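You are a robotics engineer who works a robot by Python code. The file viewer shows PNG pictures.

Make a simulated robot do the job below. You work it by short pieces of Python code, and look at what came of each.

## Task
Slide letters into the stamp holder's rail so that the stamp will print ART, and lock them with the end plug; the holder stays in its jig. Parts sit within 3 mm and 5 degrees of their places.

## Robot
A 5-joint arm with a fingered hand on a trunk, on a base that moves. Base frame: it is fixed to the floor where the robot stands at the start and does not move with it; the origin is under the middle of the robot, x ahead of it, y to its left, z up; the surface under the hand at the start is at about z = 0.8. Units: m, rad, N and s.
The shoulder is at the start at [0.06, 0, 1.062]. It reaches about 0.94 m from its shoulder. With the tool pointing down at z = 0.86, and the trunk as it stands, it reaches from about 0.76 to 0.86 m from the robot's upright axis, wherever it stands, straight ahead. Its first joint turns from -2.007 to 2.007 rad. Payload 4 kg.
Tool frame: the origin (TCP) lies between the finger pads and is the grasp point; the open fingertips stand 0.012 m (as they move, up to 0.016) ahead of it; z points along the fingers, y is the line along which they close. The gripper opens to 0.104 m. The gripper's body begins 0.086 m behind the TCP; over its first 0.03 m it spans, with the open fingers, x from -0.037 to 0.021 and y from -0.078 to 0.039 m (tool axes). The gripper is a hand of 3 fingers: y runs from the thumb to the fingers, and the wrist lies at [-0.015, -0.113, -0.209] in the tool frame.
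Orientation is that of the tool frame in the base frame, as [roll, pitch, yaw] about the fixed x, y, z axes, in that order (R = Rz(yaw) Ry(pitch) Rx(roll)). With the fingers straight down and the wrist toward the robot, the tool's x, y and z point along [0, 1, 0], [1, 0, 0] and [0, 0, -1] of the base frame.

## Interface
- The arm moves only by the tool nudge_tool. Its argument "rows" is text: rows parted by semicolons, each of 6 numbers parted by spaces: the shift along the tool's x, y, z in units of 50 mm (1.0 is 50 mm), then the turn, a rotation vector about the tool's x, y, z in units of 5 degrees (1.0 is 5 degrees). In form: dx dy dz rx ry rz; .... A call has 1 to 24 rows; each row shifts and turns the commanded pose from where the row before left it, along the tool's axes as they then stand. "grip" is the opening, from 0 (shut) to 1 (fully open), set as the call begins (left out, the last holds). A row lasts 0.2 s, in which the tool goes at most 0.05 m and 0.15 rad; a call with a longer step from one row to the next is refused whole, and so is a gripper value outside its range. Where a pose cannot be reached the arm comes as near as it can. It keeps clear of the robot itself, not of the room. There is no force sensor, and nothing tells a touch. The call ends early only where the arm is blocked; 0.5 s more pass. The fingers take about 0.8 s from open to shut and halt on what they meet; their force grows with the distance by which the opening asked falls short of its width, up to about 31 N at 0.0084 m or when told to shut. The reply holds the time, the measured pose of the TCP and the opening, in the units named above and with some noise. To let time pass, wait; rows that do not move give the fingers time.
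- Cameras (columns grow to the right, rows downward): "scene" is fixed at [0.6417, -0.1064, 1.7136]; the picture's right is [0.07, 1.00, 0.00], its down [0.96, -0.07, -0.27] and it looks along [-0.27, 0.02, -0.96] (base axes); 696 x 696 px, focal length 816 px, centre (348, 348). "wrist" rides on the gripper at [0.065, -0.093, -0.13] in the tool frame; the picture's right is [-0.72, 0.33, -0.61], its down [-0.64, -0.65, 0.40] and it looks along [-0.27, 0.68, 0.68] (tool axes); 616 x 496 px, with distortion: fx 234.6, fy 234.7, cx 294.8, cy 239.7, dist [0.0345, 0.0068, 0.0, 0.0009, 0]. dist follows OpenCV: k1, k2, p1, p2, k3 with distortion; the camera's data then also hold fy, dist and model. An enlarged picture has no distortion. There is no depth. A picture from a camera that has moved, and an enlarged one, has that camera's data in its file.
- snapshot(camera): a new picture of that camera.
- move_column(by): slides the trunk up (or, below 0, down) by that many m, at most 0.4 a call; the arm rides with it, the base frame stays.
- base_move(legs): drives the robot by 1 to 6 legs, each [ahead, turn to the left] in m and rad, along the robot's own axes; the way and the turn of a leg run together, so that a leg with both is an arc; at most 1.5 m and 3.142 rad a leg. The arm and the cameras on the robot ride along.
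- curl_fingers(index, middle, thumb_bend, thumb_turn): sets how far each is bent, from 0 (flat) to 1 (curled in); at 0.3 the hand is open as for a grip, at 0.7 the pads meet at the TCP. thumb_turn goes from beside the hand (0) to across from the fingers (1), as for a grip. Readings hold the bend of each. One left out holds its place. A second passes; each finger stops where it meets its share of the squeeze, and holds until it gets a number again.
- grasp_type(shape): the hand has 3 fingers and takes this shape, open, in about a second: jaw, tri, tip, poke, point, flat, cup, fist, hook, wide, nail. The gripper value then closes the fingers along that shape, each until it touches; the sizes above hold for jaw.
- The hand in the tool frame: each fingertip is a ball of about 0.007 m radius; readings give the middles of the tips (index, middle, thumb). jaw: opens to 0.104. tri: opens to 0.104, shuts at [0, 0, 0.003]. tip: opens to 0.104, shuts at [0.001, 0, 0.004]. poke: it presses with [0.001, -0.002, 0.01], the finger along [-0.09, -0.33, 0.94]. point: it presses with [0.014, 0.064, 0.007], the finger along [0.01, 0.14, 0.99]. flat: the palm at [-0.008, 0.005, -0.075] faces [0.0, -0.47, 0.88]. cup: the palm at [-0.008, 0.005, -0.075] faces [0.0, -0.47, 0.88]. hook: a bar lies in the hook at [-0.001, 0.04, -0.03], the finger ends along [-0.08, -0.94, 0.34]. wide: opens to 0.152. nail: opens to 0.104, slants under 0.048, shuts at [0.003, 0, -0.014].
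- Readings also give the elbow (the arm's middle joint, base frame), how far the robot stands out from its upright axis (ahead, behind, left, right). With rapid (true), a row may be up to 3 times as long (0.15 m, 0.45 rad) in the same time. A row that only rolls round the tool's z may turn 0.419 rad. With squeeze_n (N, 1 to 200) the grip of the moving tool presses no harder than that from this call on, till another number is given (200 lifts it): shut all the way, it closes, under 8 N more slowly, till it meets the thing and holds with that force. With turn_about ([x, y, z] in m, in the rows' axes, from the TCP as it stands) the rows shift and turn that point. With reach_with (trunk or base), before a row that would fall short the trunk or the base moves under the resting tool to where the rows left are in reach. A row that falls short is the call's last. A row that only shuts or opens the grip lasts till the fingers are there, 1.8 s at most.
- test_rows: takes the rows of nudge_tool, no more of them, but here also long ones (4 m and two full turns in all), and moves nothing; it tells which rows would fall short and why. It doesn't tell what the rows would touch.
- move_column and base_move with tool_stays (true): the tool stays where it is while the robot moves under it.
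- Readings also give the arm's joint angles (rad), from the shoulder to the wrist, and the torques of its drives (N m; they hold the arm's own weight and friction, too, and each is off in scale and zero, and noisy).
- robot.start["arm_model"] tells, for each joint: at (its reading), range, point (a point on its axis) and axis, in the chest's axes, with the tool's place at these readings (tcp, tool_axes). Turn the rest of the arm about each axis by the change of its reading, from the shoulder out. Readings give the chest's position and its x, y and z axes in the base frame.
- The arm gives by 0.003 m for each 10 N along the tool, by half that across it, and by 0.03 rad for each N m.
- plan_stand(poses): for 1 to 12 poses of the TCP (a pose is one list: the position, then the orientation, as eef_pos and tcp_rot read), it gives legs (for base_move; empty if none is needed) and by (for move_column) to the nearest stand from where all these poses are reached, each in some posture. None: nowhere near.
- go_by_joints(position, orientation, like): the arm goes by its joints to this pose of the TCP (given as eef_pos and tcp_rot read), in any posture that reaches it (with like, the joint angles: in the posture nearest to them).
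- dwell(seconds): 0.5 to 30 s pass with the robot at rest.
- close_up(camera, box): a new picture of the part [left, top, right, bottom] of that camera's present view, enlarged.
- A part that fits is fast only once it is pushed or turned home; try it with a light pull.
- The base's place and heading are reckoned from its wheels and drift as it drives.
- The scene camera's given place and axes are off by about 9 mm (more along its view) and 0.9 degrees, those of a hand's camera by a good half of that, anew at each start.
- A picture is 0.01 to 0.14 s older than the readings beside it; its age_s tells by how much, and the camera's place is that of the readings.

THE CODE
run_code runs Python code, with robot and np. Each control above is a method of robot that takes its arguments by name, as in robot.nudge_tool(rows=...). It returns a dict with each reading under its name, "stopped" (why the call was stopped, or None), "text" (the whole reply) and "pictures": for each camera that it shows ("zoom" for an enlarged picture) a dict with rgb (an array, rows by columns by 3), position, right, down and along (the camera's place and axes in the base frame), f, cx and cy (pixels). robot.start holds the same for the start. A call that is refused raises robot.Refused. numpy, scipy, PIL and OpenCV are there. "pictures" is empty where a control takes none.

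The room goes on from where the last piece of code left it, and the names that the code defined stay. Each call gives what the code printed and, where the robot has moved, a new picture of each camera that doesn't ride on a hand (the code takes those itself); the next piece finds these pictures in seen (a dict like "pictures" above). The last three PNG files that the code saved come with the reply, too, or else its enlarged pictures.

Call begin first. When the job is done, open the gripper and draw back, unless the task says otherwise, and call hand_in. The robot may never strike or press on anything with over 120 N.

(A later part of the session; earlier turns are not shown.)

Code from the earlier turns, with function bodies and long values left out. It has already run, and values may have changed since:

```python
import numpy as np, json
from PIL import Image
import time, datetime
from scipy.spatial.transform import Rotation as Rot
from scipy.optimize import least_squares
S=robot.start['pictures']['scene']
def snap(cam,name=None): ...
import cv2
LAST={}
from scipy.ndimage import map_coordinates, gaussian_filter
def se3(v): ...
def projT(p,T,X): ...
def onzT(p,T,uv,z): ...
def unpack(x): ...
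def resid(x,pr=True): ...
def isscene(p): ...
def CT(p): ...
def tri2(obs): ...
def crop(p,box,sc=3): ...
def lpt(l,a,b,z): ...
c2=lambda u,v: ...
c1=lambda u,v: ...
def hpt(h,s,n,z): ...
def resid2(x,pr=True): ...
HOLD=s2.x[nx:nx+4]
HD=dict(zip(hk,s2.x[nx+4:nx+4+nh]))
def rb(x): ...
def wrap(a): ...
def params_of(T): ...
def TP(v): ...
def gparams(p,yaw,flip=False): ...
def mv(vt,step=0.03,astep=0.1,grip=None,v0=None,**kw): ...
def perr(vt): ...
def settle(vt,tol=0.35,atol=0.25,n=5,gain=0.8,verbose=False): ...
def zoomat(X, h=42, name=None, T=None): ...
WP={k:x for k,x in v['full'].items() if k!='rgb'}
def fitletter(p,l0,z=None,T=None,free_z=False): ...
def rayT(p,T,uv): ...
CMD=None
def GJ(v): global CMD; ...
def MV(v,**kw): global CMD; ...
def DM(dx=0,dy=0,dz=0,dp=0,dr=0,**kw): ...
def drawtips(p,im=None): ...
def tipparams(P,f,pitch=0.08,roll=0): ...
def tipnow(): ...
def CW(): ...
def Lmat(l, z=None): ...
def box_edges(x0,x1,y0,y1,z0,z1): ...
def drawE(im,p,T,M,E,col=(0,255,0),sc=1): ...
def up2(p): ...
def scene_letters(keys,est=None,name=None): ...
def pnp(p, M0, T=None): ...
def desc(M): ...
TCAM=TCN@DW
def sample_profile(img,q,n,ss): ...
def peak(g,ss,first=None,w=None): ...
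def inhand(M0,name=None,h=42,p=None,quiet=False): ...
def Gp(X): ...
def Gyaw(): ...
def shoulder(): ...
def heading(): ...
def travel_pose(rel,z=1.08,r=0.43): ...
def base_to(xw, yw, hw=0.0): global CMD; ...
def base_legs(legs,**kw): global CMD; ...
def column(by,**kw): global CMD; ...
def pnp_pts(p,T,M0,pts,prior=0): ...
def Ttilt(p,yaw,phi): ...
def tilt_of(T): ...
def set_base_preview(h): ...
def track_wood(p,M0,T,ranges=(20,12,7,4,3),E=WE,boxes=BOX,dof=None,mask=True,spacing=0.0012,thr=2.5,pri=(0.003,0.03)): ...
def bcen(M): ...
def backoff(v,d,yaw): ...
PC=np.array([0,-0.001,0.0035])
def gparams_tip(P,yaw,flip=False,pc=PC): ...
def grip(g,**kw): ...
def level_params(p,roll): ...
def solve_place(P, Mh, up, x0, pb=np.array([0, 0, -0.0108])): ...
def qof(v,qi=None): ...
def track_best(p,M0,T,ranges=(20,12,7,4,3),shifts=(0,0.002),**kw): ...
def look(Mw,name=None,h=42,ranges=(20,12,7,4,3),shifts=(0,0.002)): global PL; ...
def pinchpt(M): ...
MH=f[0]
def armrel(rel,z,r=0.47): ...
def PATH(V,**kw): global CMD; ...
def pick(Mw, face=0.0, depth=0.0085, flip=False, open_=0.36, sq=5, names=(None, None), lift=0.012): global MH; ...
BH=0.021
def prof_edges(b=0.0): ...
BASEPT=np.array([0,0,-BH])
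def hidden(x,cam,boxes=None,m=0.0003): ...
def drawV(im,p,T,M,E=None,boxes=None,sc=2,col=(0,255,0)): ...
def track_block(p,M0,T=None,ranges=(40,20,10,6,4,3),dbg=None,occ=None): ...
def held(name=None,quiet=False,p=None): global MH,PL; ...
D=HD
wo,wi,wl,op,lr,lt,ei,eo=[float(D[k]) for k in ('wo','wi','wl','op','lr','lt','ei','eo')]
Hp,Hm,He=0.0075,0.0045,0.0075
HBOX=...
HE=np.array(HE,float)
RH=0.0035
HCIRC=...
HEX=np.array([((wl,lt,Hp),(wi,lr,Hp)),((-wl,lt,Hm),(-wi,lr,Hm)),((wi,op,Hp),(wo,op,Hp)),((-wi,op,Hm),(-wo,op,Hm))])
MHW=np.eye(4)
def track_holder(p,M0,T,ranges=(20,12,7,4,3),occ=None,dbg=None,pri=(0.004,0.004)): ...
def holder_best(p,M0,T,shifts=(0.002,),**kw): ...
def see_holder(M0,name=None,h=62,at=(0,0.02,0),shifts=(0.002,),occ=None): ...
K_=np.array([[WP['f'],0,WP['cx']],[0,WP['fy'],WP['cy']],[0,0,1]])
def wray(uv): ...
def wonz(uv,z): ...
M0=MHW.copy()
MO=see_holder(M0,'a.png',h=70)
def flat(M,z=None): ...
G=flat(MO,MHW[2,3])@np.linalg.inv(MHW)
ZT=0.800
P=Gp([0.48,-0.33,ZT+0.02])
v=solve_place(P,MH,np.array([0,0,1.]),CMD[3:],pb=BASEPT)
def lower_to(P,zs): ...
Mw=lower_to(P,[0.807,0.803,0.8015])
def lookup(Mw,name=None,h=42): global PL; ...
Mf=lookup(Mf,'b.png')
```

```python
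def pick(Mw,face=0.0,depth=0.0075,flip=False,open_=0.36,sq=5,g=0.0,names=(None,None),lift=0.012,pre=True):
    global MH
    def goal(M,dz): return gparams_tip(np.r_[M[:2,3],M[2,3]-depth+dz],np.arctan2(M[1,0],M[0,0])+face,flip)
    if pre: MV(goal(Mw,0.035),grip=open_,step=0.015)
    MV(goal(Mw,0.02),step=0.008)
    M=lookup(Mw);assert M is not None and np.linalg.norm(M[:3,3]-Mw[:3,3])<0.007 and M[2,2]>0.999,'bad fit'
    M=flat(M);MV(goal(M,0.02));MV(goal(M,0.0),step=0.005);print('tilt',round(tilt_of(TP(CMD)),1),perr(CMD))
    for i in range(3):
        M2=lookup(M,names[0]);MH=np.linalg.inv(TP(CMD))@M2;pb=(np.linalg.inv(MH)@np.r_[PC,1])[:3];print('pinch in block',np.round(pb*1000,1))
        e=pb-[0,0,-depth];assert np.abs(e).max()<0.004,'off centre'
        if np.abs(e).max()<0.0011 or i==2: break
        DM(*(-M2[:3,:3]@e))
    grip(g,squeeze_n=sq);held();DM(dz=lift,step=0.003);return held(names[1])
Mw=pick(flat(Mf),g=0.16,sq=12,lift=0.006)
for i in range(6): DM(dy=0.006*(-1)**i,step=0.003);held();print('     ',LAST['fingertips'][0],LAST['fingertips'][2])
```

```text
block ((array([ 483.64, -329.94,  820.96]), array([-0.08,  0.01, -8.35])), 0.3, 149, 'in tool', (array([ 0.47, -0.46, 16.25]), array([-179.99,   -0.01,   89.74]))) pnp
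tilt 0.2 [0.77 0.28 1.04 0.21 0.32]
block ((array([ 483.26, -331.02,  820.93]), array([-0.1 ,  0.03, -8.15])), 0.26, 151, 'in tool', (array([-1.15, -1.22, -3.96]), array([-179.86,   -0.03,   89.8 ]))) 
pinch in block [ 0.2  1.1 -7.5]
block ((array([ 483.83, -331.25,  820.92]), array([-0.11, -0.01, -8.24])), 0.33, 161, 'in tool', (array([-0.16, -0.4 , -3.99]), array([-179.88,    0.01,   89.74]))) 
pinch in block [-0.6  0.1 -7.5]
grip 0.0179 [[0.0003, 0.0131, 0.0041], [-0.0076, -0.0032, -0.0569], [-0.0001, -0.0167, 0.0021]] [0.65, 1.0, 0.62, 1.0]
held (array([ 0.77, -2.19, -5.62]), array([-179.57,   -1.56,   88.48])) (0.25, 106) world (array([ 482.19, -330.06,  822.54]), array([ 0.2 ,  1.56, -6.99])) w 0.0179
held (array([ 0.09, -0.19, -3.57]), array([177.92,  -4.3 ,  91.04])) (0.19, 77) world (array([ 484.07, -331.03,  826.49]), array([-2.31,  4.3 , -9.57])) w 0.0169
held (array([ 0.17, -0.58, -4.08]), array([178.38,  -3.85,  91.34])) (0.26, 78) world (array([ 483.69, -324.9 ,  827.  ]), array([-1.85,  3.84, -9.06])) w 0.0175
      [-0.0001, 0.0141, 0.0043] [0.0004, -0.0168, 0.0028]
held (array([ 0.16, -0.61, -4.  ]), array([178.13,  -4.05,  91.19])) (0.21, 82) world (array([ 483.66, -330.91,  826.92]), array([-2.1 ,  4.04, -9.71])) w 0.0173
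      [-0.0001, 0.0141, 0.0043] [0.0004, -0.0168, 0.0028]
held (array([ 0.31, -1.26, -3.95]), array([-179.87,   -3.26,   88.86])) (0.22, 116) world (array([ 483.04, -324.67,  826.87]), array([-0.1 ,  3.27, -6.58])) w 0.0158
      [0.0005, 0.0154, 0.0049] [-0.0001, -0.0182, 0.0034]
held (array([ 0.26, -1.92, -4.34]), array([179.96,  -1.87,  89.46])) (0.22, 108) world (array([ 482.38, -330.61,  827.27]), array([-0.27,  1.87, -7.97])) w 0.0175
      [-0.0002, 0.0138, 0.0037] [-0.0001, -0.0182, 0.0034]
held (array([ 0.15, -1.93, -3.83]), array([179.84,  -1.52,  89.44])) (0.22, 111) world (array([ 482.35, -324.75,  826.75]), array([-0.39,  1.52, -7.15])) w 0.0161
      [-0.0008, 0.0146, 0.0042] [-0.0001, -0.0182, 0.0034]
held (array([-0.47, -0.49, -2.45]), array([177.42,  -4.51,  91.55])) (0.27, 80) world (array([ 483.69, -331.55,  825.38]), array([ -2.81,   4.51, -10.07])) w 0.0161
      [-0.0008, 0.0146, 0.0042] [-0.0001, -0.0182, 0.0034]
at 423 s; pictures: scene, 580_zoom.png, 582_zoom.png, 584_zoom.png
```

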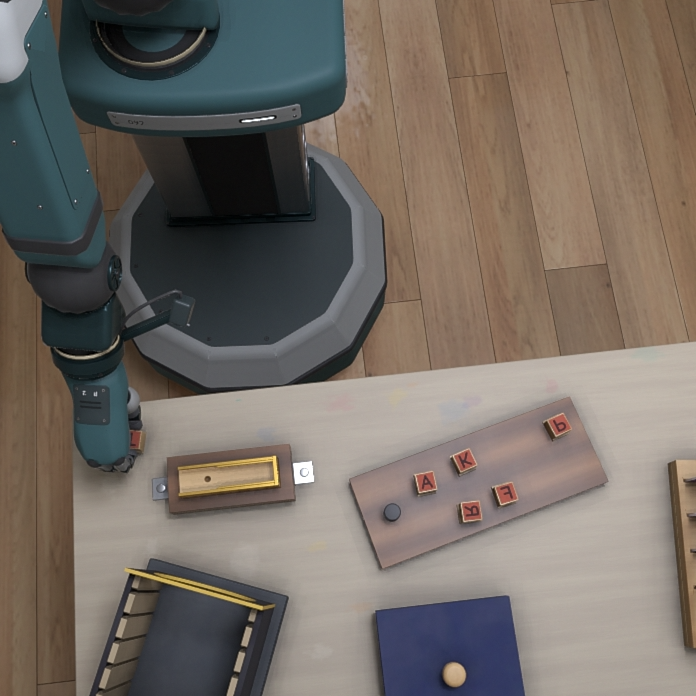

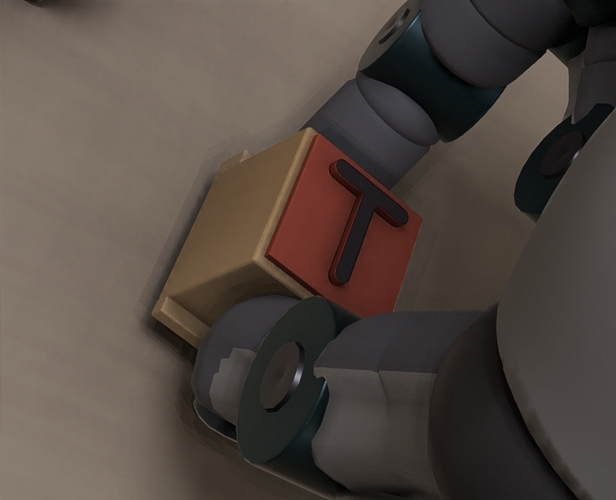

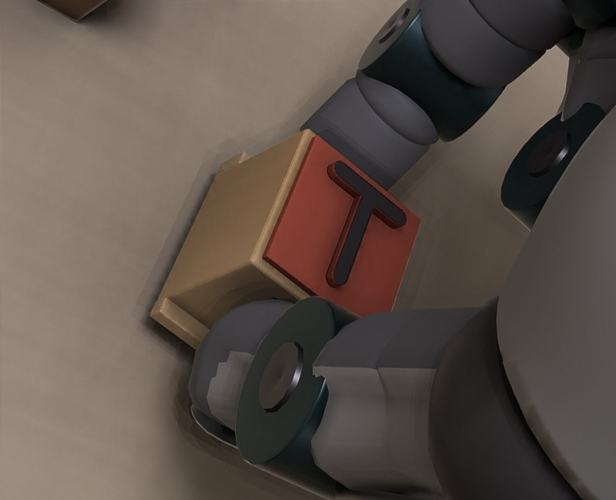

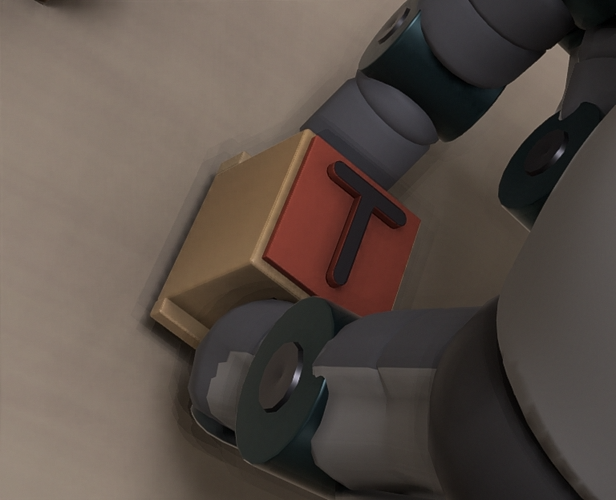

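```python
def block_best(p,M0,T,dbg=None,occ=None):
    C=[]
    f=track_block(p,M0,T,occ=occ)
    if f: C.append(f)
    f1=track_block(p,M0,T,ranges=(6,6,4,3),occ=occ)
    if f1: C.append(f1)
    if not C: return None
    for rep in range(2):
        b=max(C,key=lambda f:f[2]);v=np.linalg.inv(b[0])[:3,:3]@(b[0][:3,3]-T[:3,3]);v/=np.linalg.norm(v)
        for x in ([0,0,0,0,0.04,0],[0,0,0,0,-0.04,0],[0,0,0,0.04,0,0],[0,0,0,-0.04,0,0],np.r_[v*0.002,0,0,0],np.r_[-v*0.002,0,0,0]):
            f=track_block(p,b[0]@se3(np.array(x,float)),T,ranges=(6,4,3),occ=occ)
            if f: C.append(f)
        if max(C,key=lambda f:f[2])[2]<=b[2]+3: break
    b=max(C,key=lambda f:f[2]);return track_block(p,b[0],T,ranges=(3,2.5),dbg=dbg,occ=occ)
def held(name=None,quiet=False,p=None):
    global MH,PL
    PL=zoomat((MH@[0,0,-0.008,1])[:3],T=np.eye(4)) if p is None else p;im=up2(PL);f=block_best(PL,MH,TCAM,im)
    if f: MH=f[0]
    if name: drawV(im,PL,TCAM,MH);Image.fromarray(im).save(name)
    Mw=TP(CMD)@MH
    if not quiet: print('held',desc(MH),f and (round(f[1],2),f[2]),'world',desc(Mw),'w',LAST['gripper_width'])
    return Mw
def lookup(Mw,name=None,h=42):
    global PL
    Tc=TP(CMD);PL=zoomat((Mw@[0,0,-0.008,1])[:3],T=Tc,h=h);T=Tc@TCAM
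    f0=pnp(PL,Mw,T);M=f0[0] if f0 and f0[1]<0.5 else Mw
    im=up2(PL);f=block_best(PL,M,T,im)
    if name:
        if f: drawV(im,PL,T,f[0])
        Image.fromarray(im).save(name)
    print('block',f and (desc(f[0]),round(f[1],2),f[2],'in tool',desc(np.linalg.inv(Tc)@f[0])),'pnp' if M is not Mw else '')
    return f and f[0]
t0=time.time();held();print(time.time()-t0)
for i in range(5): DM(dy=0.006*(-1)**i,step=0.003);held('a.png')
```

```text
held (array([ 0.16, -1.97, -3.85]), array([179.85,  -1.57,  89.39])) (0.21, 109) world (array([ 482.33, -330.7 ,  826.77]), array([-0.38,  1.57, -7.9 ])) w 0.0161
4.5211265087127686
held (array([ 0.23, -2.03, -3.92]), array([179.75,  -1.5 ,  89.52])) (0.21, 107) world (array([ 482.27, -324.65,  826.85]), array([-0.48,  1.5 , -7.25])) w 0.0161
held (array([ 0.18, -1.98, -3.86]), array([179.82,  -1.48,  89.47])) (0.19, 105) world (array([ 482.31, -330.68,  826.79]), array([-0.41,  1.48, -7.96])) w 0.0161
held (array([ 0.26, -2.07, -3.98]), array([179.75,  -1.61,  89.47])) (0.25, 110) world (array([ 482.23, -324.62,  826.91]), array([-0.48,  1.61, -7.2 ])) w 0.0161
held (array([ 0.27, -2.08, -4.01]), array([179.74,  -1.6 ,  89.48])) (0.24, 110) world (array([ 482.23, -330.57,  826.93]), array([-0.49,  1.6 , -7.98])) w 0.0161
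held (array([ 0.15, -1.95, -3.82]), array([179.88,  -1.53,  89.38])) (0.21, 106) world (array([ 482.33, -324.75,  826.75]), array([-0.36,  1.53, -7.1 ])) w 0.0161
at 428 s; pictures: scene, a.png
```

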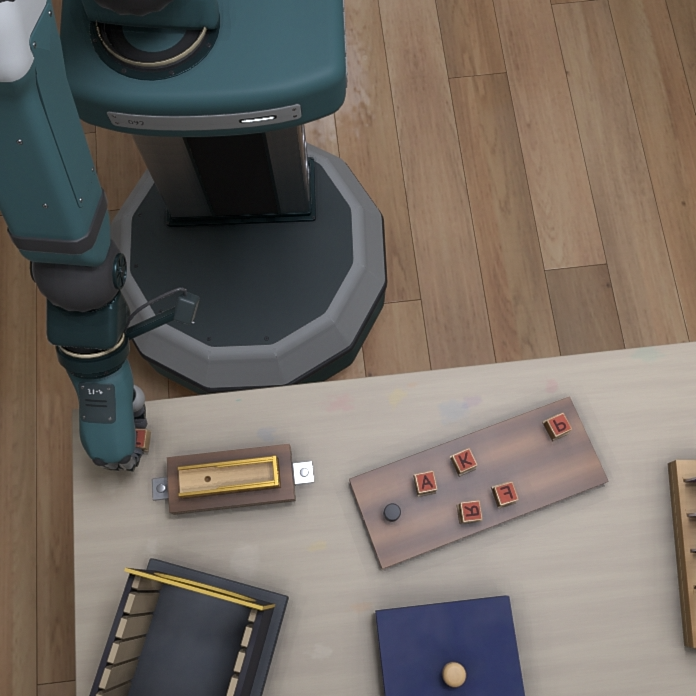

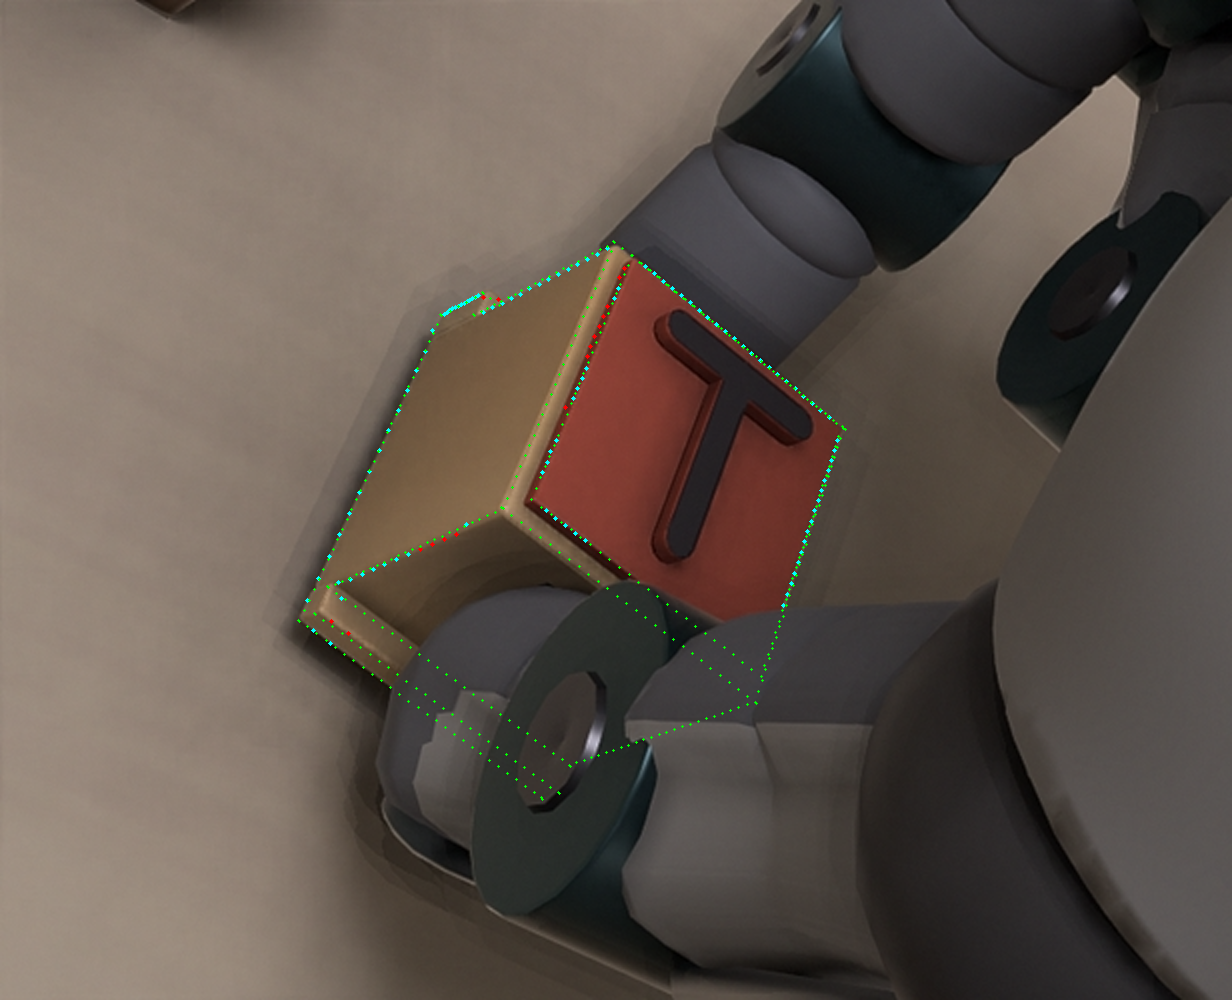

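```python
def silhouette(p,T,M,grow=7):
    m=np.zeros(p['rgb'].shape[:2],np.uint8);P=np.array([[x,y,z] for x in(-.012,.012) for y in(-.01,.01) for z in(-BH,0.001)])
    cv2.fillConvexPoly(m,cv2.convexHull(projT(p,T,P@M[:3,:3].T+M[:3,3]).astype(np.int32)),1);return cv2.dilate(m,np.ones((grow,grow),np.uint8))
INRAIL=[]
def rel(name=None,shifts=(),hname=None):
    # block against holder; MO (holder, in the frame of the commanded pose) is updated
    global MO
    Mw=held(name,quiet=True);T=CW();p=zoomat((MO@[0,0.018,0,1])[:3],T=TP(CMD),h=75);occ=silhouette(p,T,Mw)
    for s_ in INRAIL: occ|=silhouette(p,T,MO@se3(np.array([0,s_,BH,0,0,0])))
    f=holder_best(p,MO,T,shifts or (0.001,),occ=occ,ranges=(10,6,4,3));im=up2(p);f=track_holder(p,f[0],T,ranges=(3,2.5),dbg=im,occ=occ);MO=f[0]
    if hname: drawV(im,p,T,MO,np.r_[HE,HCIRC,HEX],HBOX);Image.fromarray(im).save(hname)
    R=np.linalg.inv(MO)@Mw@se3(np.r_[BASEPT,0,0,0])
    C=np.array([[.012,.01,0],[.012,-.01,0],[-.012,.01,0],[-.012,-.01,0]])@R[:3,:3].T+R[:3,3]
    print('base in holder (n,s,z)',*desc(R),'gaps +x',np.round((wi-C[:2,0])*1000,2),'-x',np.round((wi+C[2:,0])*1000,2),'z',np.round(C[:,2]*1000,1),'| fit',f[1:],'inhand',*desc(MH))
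    return R
def aim(n,s,z,pitch=0.0,yaw=0.0):
    P=(MO@[n,s,z,1])[:3]
    def f(x):
        R=np.linalg.inv(MO)@TP(x)@MH;e=Rot.from_matrix(R[:3,:3]).as_euler('xyz')
        return np.r_[(TP(x)@MH@np.r_[BASEPT,1])[:3]-P,0.1*(e[1]-pitch),0.1*(e[2]-yaw)]
    return least_squares(f,np.r_[P,CMD[3:]]).x
DM(dz=0.05,step=0.01)
MV(aim(0,-0.005,0.022),step=0.012);R=rel('a.png',(0.001,0.002),'b.png')
MV(aim(0,-0.005,0.012),step=0.004);R=rel('a.png',(),'b.png')
```

```text
base in holder (n,s,z) [-0.96 -4.79 23.89] [-1.83  0.45 -0.25] gaps +x [1.38 1.46] -x [-0.46 -0.54] z [23.5 24.1 23.7 24.3] | fit (0.5, 283, 301) inhand [ 0.7  -2.43 -4.53] [179.05  -1.96  89.98]
base in holder (n,s,z) [ 2.54 -4.23  6.31] [-2.79 -9.35 -0.7 ] gaps +x [-2.12 -1.71] -x [3.36 2.96] z [7.8 8.7 3.9 4.8] | fit (0.27, 226, 237) inhand [ 0.65 -2.4  -4.48] [179.14  -1.92  89.91]
at 433 s; pictures: scene, a.png, b.png
```

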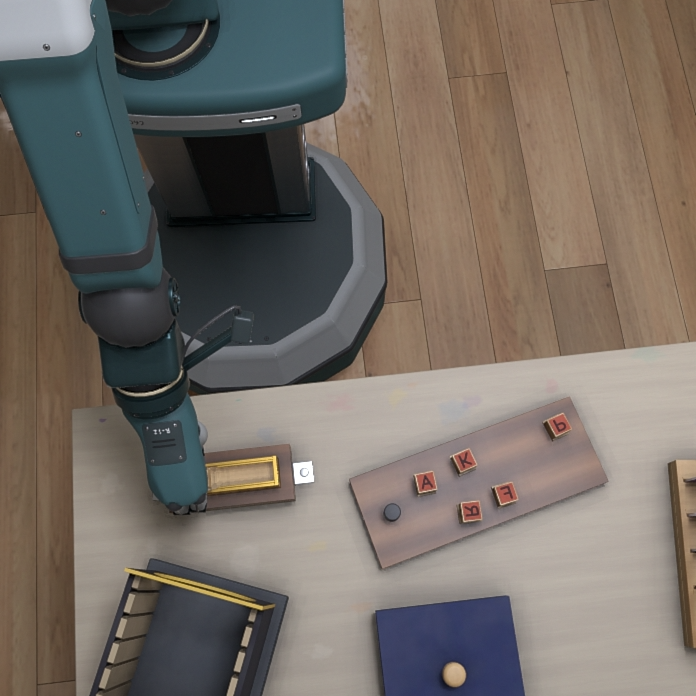

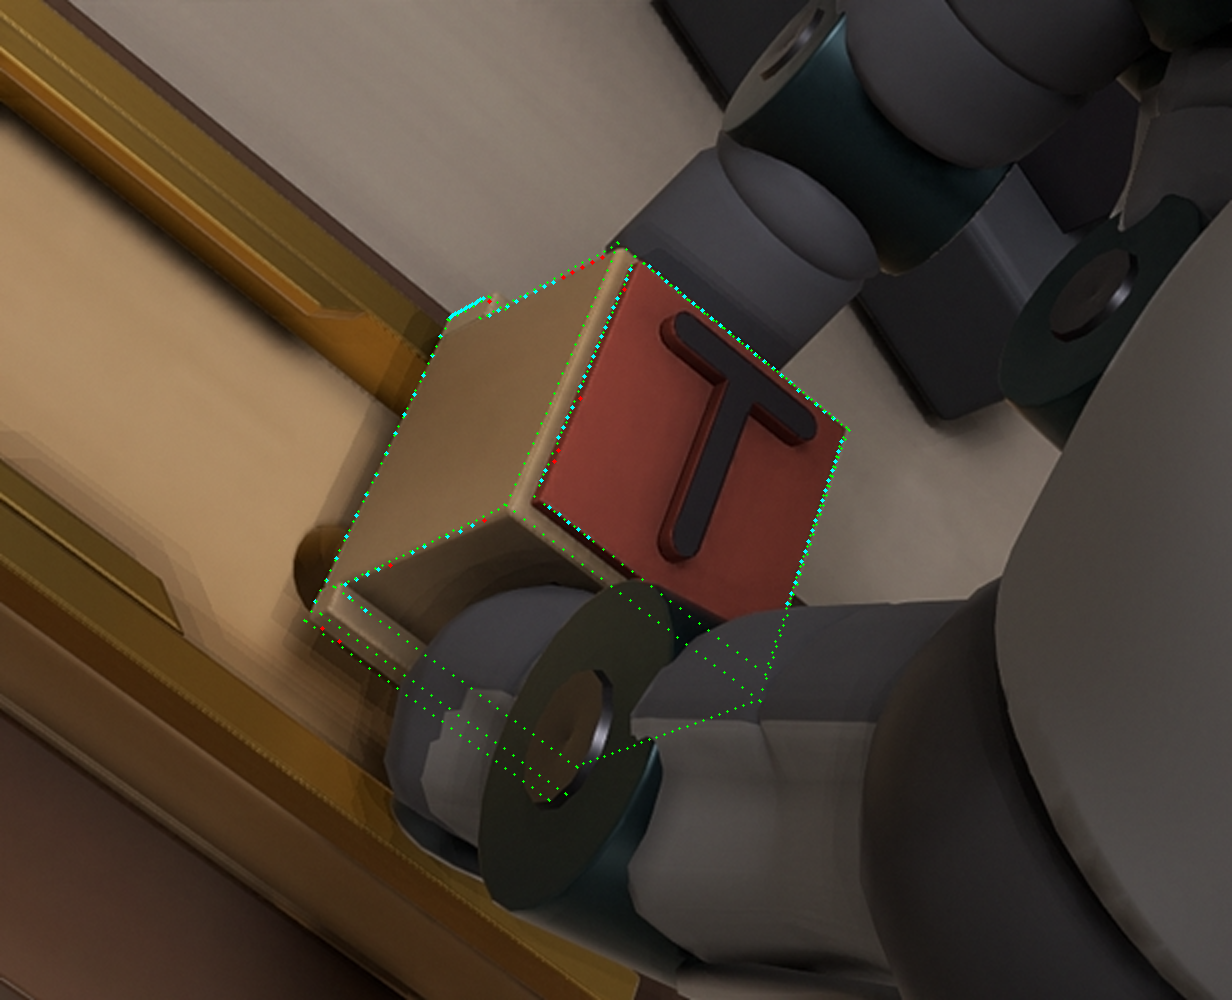

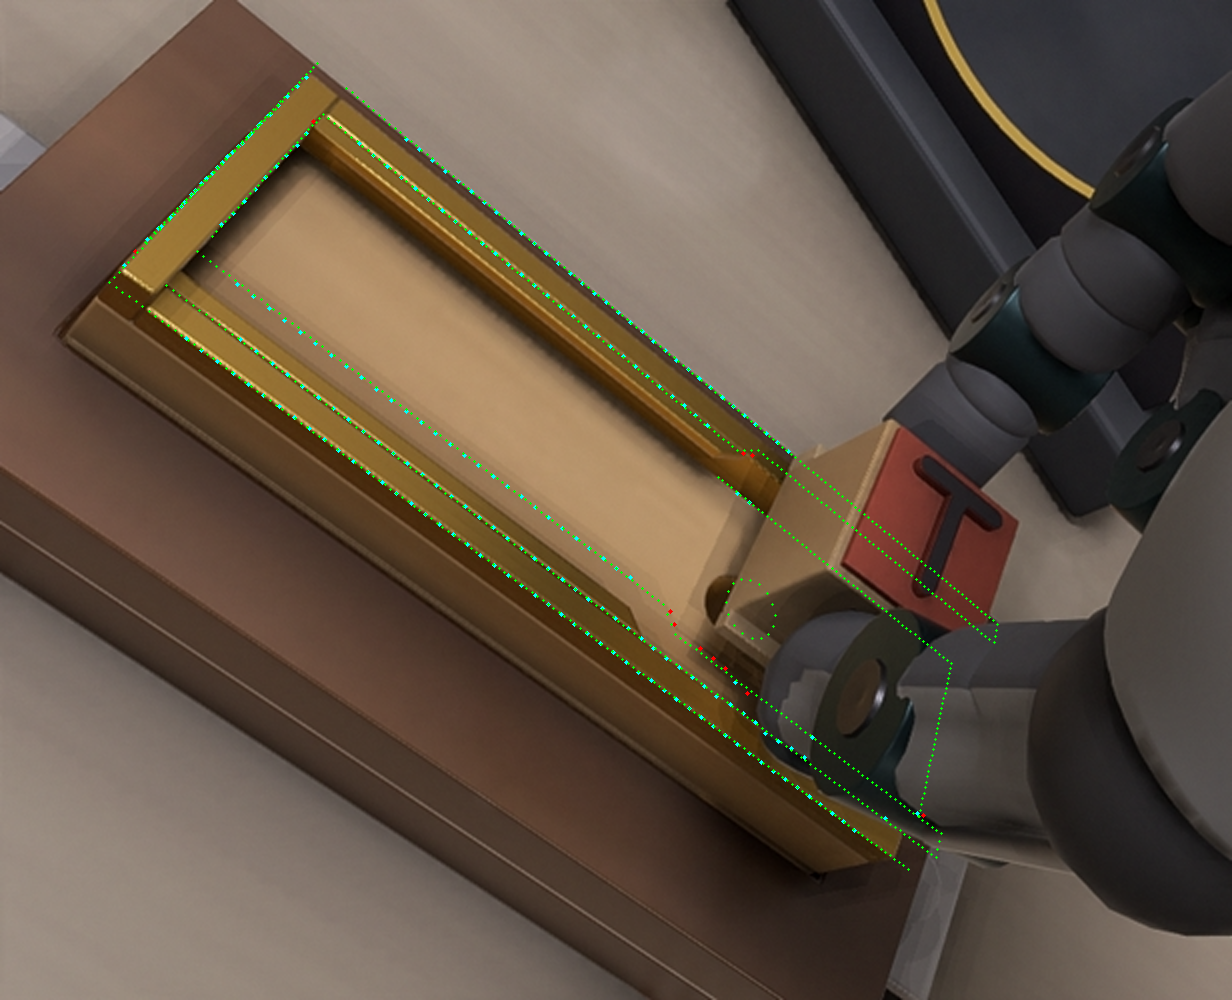

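```python
HALL=np.r_[HE,HCIRC,HEX]
def holder_samples(p,M,T,bad):
    cam=(np.linalg.inv(M)@T)[:3,3];X=[];Tn=[];Wg=[];H,Wd=bad.shape
    for a,b in HALL:
        L=np.linalg.norm(b-a);n_=max(3,int(L/0.002));P=a+(b-a)*np.linspace(0.08 if L>0.005 else 0.25,0.92 if L>0.005 else 0.75,n_)[:,None];U=projT(p,T,P@M[:3,:3].T+M[:3,3])
        t=U[-1]-U[0];t/=np.linalg.norm(t)
        for x,u in zip(P,U):
            if not(8<u[0]<Wd-8 and 8<u[1]<H-8) or hidden(x,cam,HBOX) or bad[int(u[1]),int(u[0])]: continue
            X.append(x);Tn.append([t[1],-t[0]]);Wg.append(1.0 if L>0.005 else 2.0)
    return np.array(X),np.array(Tn),np.array(Wg)
def fit_holder(p,M0,T,occ=None,dbg=None,span=0.003,yspan=0.006):
    f=gaussian_filter(p['rgb'].astype(float),(1.0,1.0,0));lf=np.log(f+12);gy,gx=np.gradient(lf,axis=(0,1));H,Wd=f.shape[:2]
    warm=(f[...,0]-f[...,2])/(f[...,0]+f[...,2]+10)
    bad=cv2.dilate(cv2.morphologyEx((warm<0.06).astype(np.uint8),cv2.MORPH_OPEN,np.ones((13,13),np.uint8)),np.ones((15,15),np.uint8))
    if occ is not None: bad|=occ
    M0=flat(M0);X,N,Wg=holder_samples(p,M0,T,bad)
    def score(M):
        U=projT(p,T,X@M[:3,:3].T+M[:3,3]);u=np.clip(U[:,0].astype(int),0,Wd-1);v=np.clip(U[:,1].astype(int),0,H-1)
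        g=np.linalg.norm(gx[v,u]*N[:,:1]+gy[v,u]*N[:,1:],axis=1);return (Wg*np.tanh(g/0.08)).sum()
    c=T[:3,:3];vd=M0[:3,3]+M0[:3,1]*0.03-T[:3,3];vd/=np.linalg.norm(vd);e1=np.cross(vd,M0[:3,1]);e1/=np.linalg.norm(e1);e2=np.cross(vd,e1);C=[]
    for yw in np.arange(-yspan,yspan+1e-6,0.003):
      for dd in (-0.002,0,0.002):
        for a in np.arange(-span,span+1e-6,0.00025):
            for b in np.arange(-span,span+1e-6,0.0004):
                M=M0@se3(np.array([0,0,0,0,0,yw]));M[:3,3]+=a*e1+b*e2+dd*vd;C.append((score(M),M))
    M=max(C,key=lambda c:c[0])[1]
    for R_ in (4,3,2.5):
        X,N,Wg=holder_samples(p,M,T,bad);U=projT(p,T,X@M[:3,:3].T+M[:3,3]);ss=np.arange(-R_,R_+.01,0.25);K=[];Q=[]
        for i,(u,n) in enumerate(zip(U,N)):
            t=np.array([-n[1],n[0]]);v=sum(sample_profile(f,u+t*j,n,ss) for j in (-2,0,2))/3;k=peak(np.linalg.norm(np.gradient(v,axis=0),axis=1)*4,ss,w=np.exp(-0.5*(ss/(0.7*R_))**2))
            if k is not None and k[1]>2.5: K.append(i);Q.append(u+n*k[0])
        Q=np.array(Q)
        def res(x):
            Mx=M@se3(np.r_[x[:3],0,0,x[3]]);r=((projT(p,T,X[K]@Mx[:3,:3].T+Mx[:3,3])-Q)*N[K]).sum(1);r=r/(1+(r/1.0)**2)**0.25
            return np.r_[r,(Mx[:3,3]-M0[:3,3])/0.002]
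        s=least_squares(res,np.zeros(4),x_scale=1e-3);M=M@se3(np.r_[s.x[:3],0,0,s.x[3]])
    r=s.fun[:-3]
    if dbg is not None:
        for q,r_ in zip(Q,r): cv2.circle(dbg,(int(q[0]*2),int(q[1]*2)),2,(0,255,255) if abs(r_)<1.0 else (255,0,0),-1)
    return M,round(float(np.median(np.abs(r))),2),int((np.abs(r)<1.0).sum()),len(X)
def rel(name=None,hname=None,span=0.002):
    global MO
    Mw=held(name,quiet=True);T=CW();p=zoomat((MO@[0,0.022,0,1])[:3],T=TP(CMD),h=70);occ=silhouette(p,T,Mw)
    for s_ in INRAIL: occ|=silhouette(p,T,MO@se3(np.array([0,s_,BH,0,0,0])))
    im=up2(p);f=fit_holder(p,MO,T,occ,im,span);MO=f[0]
    if hname: drawV(im,p,T,MO,HALL,HBOX);Image.fromarray(im).save(hname)
    R=np.linalg.inv(MO)@Mw@se3(np.r_[BASEPT,0,0,0])
    C=np.array([[.012,.01,0],[.012,-.01,0],[-.012,.01,0],[-.012,-.01,0]])@R[:3,:3].T+R[:3,3]
    print('base in holder (n,s,z)',*desc(R),'gaps +x',np.round((wi-C[:2,0])*1000,2),'-x',np.round((wi+C[2:,0])*1000,2),'z',np.round(C[:,2]*1000,1),'| fit',f[1:],*desc(MO),'inhand',*desc(MH))
    return R
MO=G@MHW;t0=time.time();R=rel(None,'b.png',0.003);print(time.time()-t0)
```

```text
base in holder (n,s,z) [ 1.35 -4.36 11.43] [-2.03 -0.13 -0.31] gaps +x [-0.94 -0.83] -x [1.86 1.75] z [11.1 11.8 11.1 11.8] | fit (0.59, 253, 272) [ 530.62 -247.76  834.05] [0.   0.   3.46] inhand [ 0.69 -2.45 -4.54] [179.07  -1.93  89.94]
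5.9286887645721436
at 433 s; pictures: b.png
```

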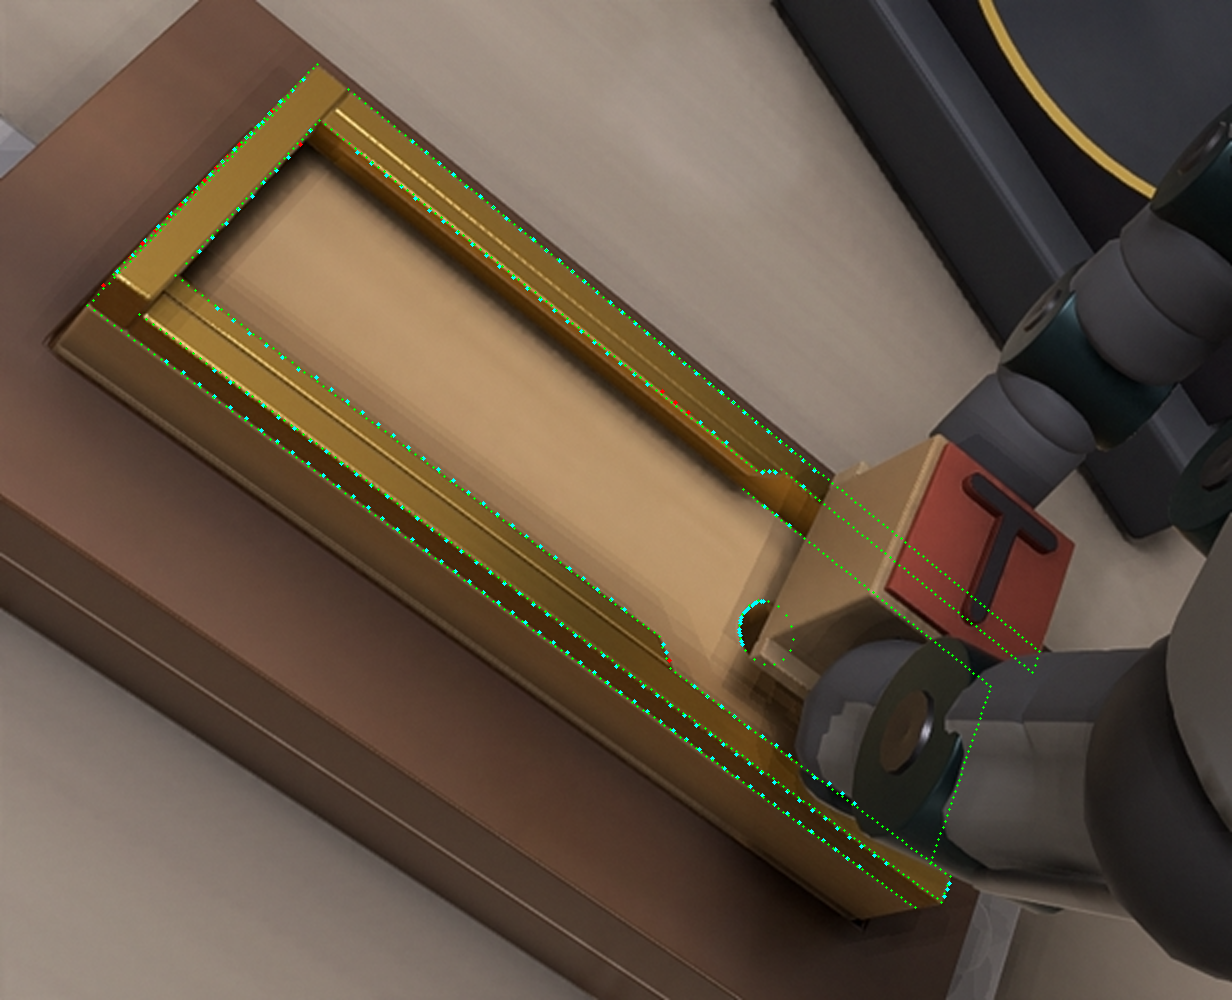

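```python
MV(aim(-0.0006,-0.005,0.0095),step=0.002);R=rel()
MV(aim(-0.0006,-0.005,0.0063),step=0.0015);R=rel('a.png','b.png')
```

```text
base in holder (n,s,z) [-0.26 -5.66 10.44] [-2.28  0.04  0.32] gaps +x [0.78 0.67] -x [0.14 0.26] z [10.  10.8 10.  10.8] | fit (0.52, 246, 260) [ 530.28 -247.13  833.09] [0.   0.   3.08] inhand [ 0.67 -2.43 -4.52] [179.1   -1.97  89.99]
base in holder (n,s,z) [ 1.16 -5.24  5.4 ] [-0.93 -9.87  0.21] gaps +x [-0.51 -0.53] -x [1.79 1.81] z [7.3 7.6 3.2 3.5] | fit (0.27, 204, 215) [ 530.62 -246.86  835.84] [0.   0.   3.09] inhand [ 0.26 -3.86 -6.1 ] [-179.82    7.9    89.97]
at 434 s; pictures: scene, a.png, b.png
```

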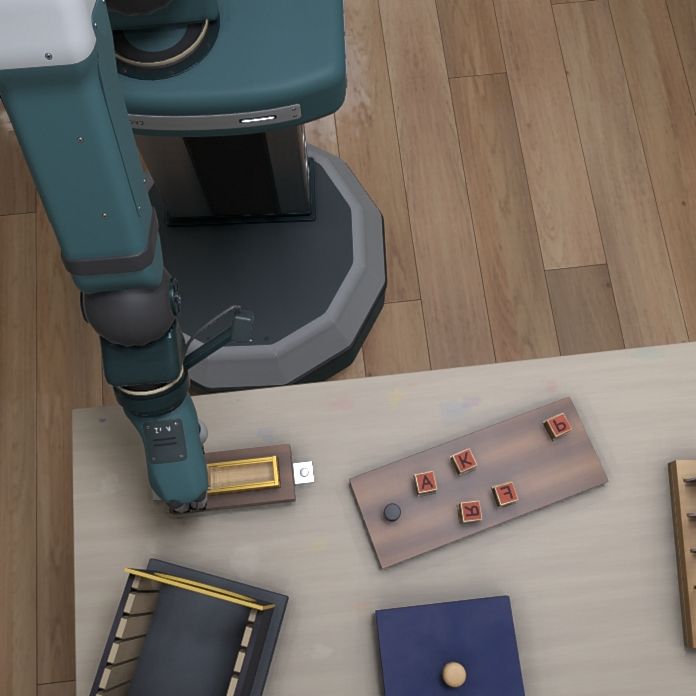

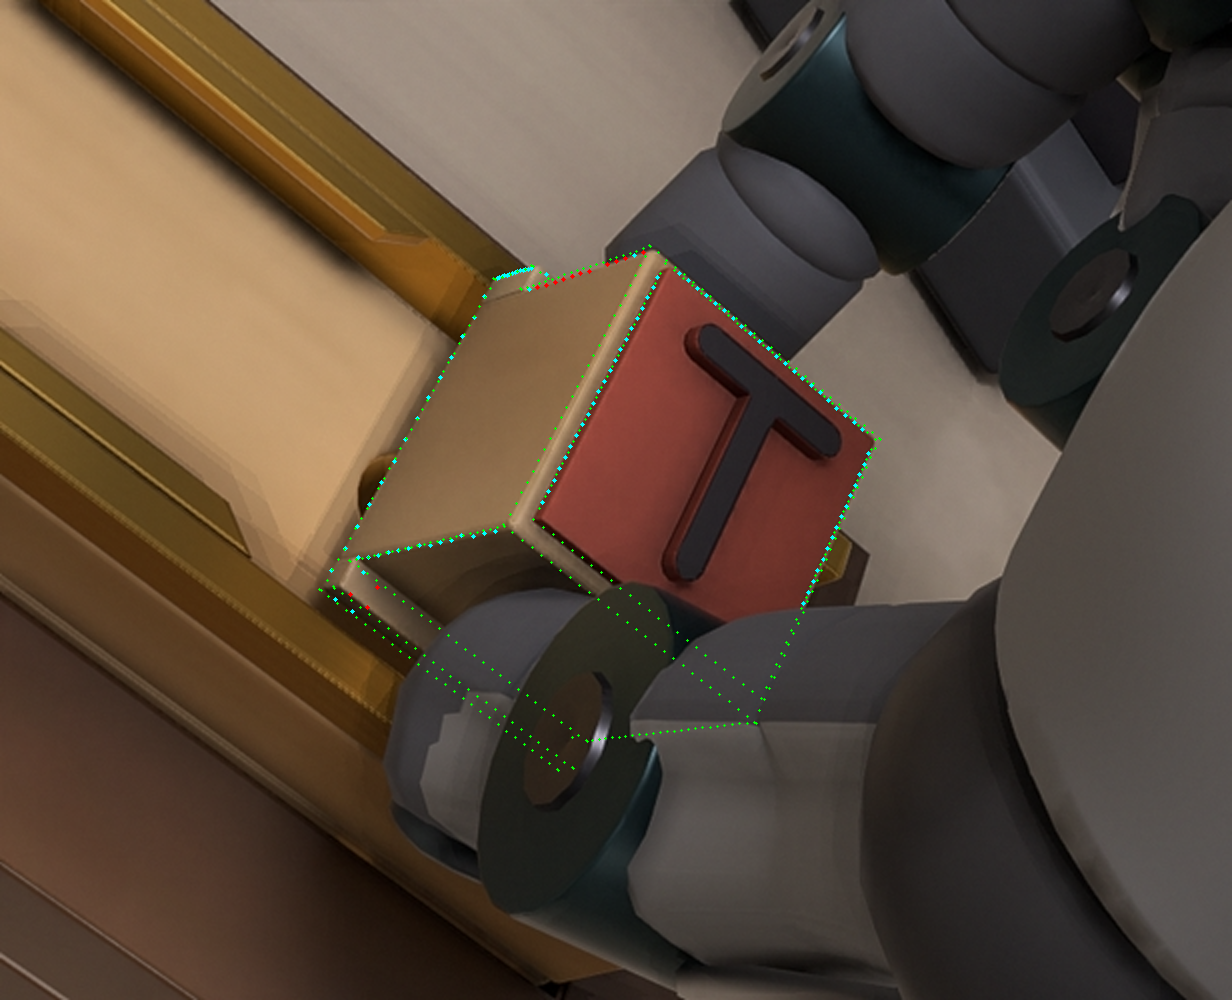

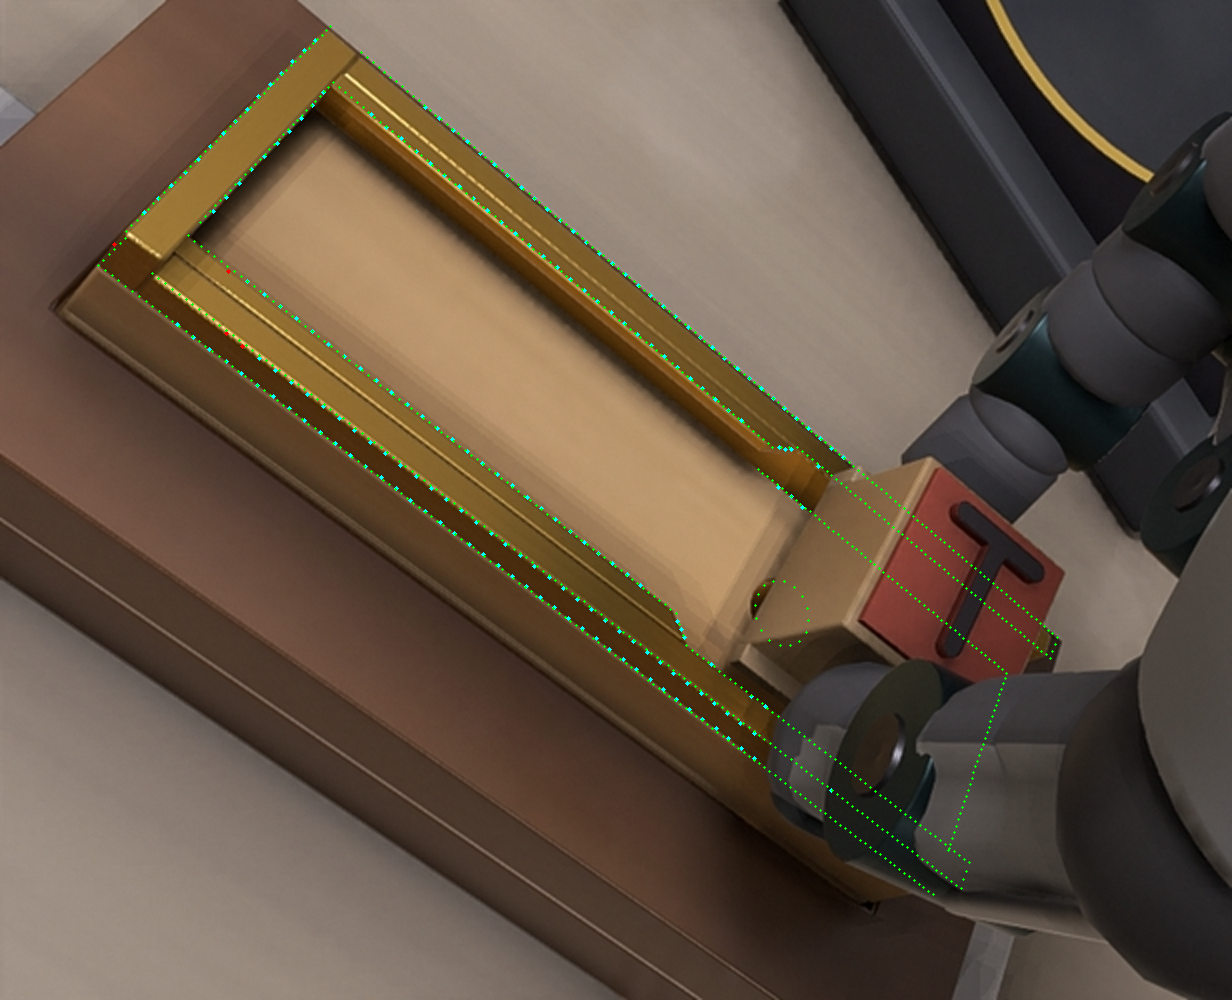

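```python
def DH(n=0,s=0,z=0,**kw): return DM(*(MO[:3,:3]@[n,s,z]),**kw)
DH(n=-0.0012,step=0.0006);R=rel('a.png')
```

```text
base in holder (n,s,z) [-0.62 -4.84  5.05] [-1.02 -8.35  0.23] gaps +x [1.22 1.2 ] -x [-0.05 -0.02] z [6.6 7.  3.1 3.5] | fit (0.47, 195, 209) [ 530.95 -247.17  835.92] [0.   0.   2.98] inhand [ 0.37 -3.6  -5.91] [-179.93    6.38   90.03]
at 435 s; pictures: scene, a.png
```

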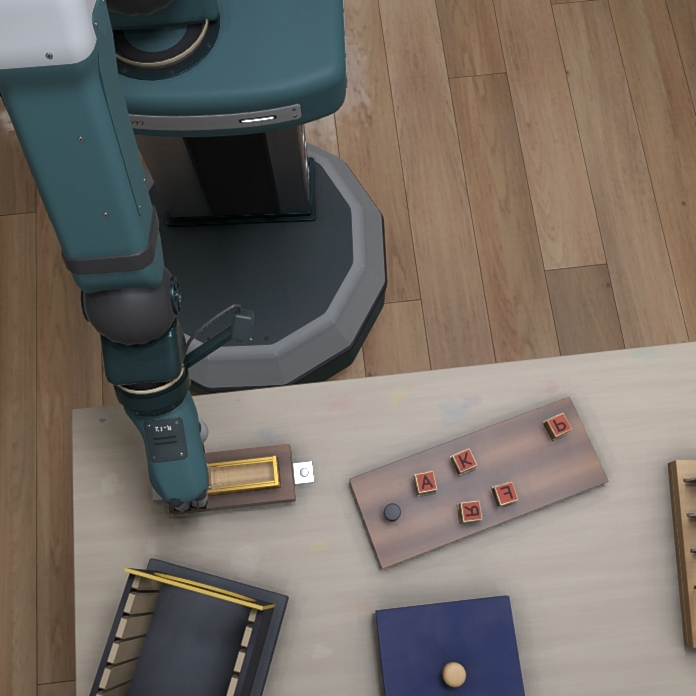

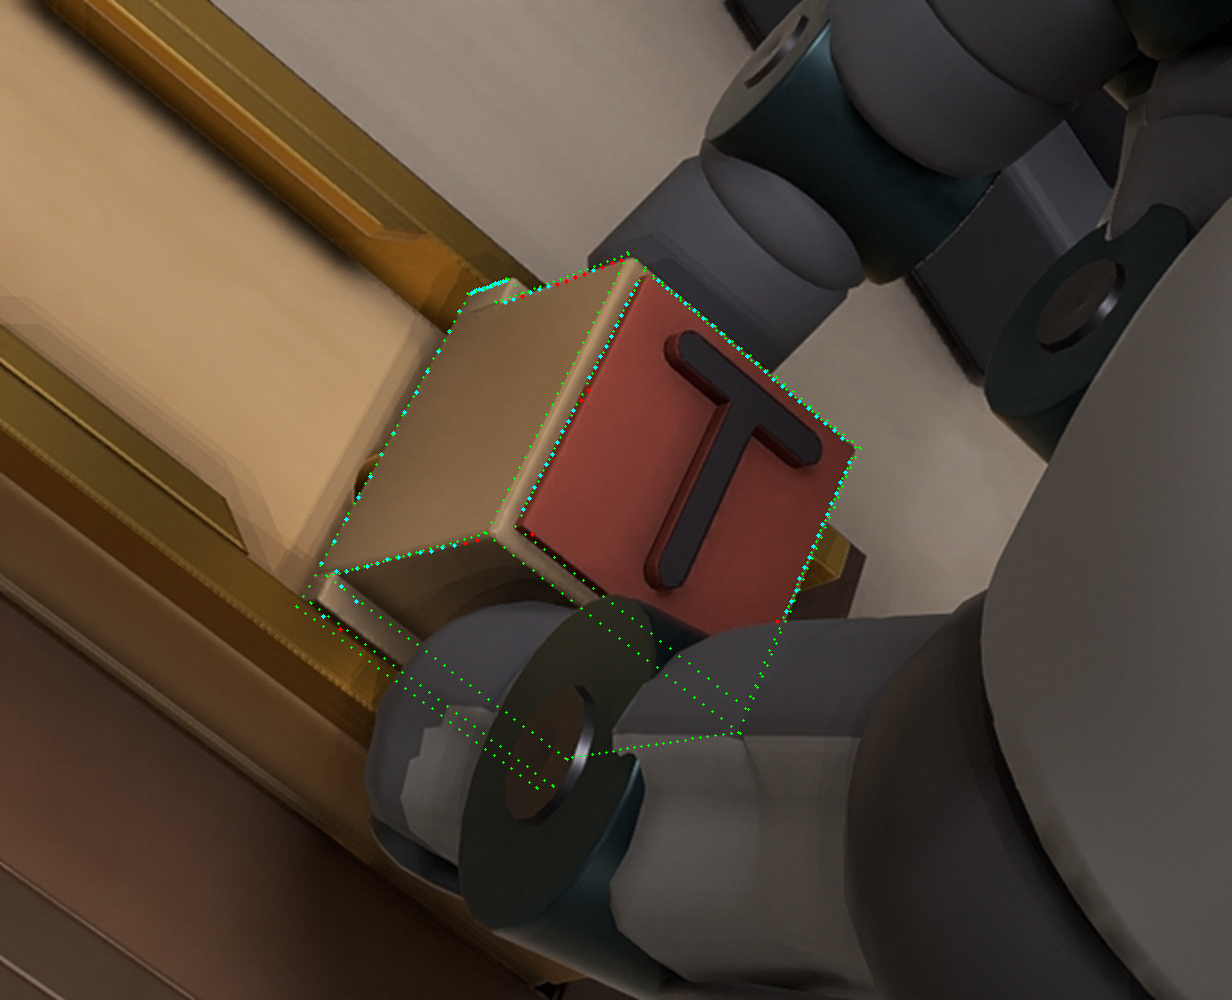

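```python
DH(n=0.0003,z=-0.0025,step=0.001);R=rel('a.png')
assert R[2,3]<0.004
grip(0.25);R=rel();grip(0.36);DM(dz=0.03,step=0.006)
def inrail(s_,name=None):
    global MO
    Mw=lookup(MO@se3(np.array([0,s_,BH,0,0,0])),name);T=CW();p=zoomat((MO@[0,0.022,0,1])[:3],T=TP(CMD),h=70);occ=silhouette(p,T,Mw)
    for s2_ in INRAIL: occ|=silhouette(p,T,MO@se3(np.array([0,s2_,BH,0,0,0])))
    f=fit_holder(p,MO,T,occ);MO=f[0];R=np.linalg.inv(MO)@Mw@se3(np.r_[BASEPT,0,0,0]);print('in rail',*desc(R),f[1:],*desc(MO));return R
R=inrail(-0.005,'b.png')
```

```text
base in holder (n,s,z) [-1.39 -4.46  3.86] [-0.55 -7.6  -0.32] gaps +x [1.89 2.02] -x [-0.75 -0.89] z [5.4 5.5 2.2 2.4] | fit (0.58, 188, 204) [ 531.71 -247.29  834.71] [0.   0.   3.09] inhand [ 0.44 -3.62 -6.06] [-179.47    5.62   90.44]
grip 0.0239 [[0.0005, 0.0204, 0.0035], [-0.0082, -0.0039, -0.0471], [-0.0004, -0.0218, 0.0026]] [0.59, 0.93, 0.61, 1.0]
base in holder (n,s,z) [-1.67 -4.56  1.39] [-0.86  0.91 -0.54] gaps +x [2.04 2.22] -x [-1.11 -1.3 ] z [1.  1.3 1.4 1.7] | fit (0.56, 187, 201) [ 531.74 -247.29  834.71] [0.   0.   3.08] inhand [ 0.48 -0.85 -3.67] [-179.8    -2.89   90.51]
grip 0.0331 [[0.0007, 0.0254, 0.0036], [-0.0082, -0.0039, -0.0471], [0.0, -0.0262, 0.0028]] [0.55, 0.93, 0.57, 1.0]
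block ((array([ 531.15, -250.65,  855.91]), array([-0.23,  0.11,  3.02])), 0.2, 130, 'in tool', (array([ 1.99, -1.35, 27.49]), array([-179.15,   -2.07,   90.04]))) 
in rail [-0.64 -4.92  0.47] [-0.23  0.11 -0.13] (0.46, 212, 216) [ 531.48 -245.78  834.44] [0.   0.   3.15]
at 445 s; pictures: scene, a.png, b.png
```

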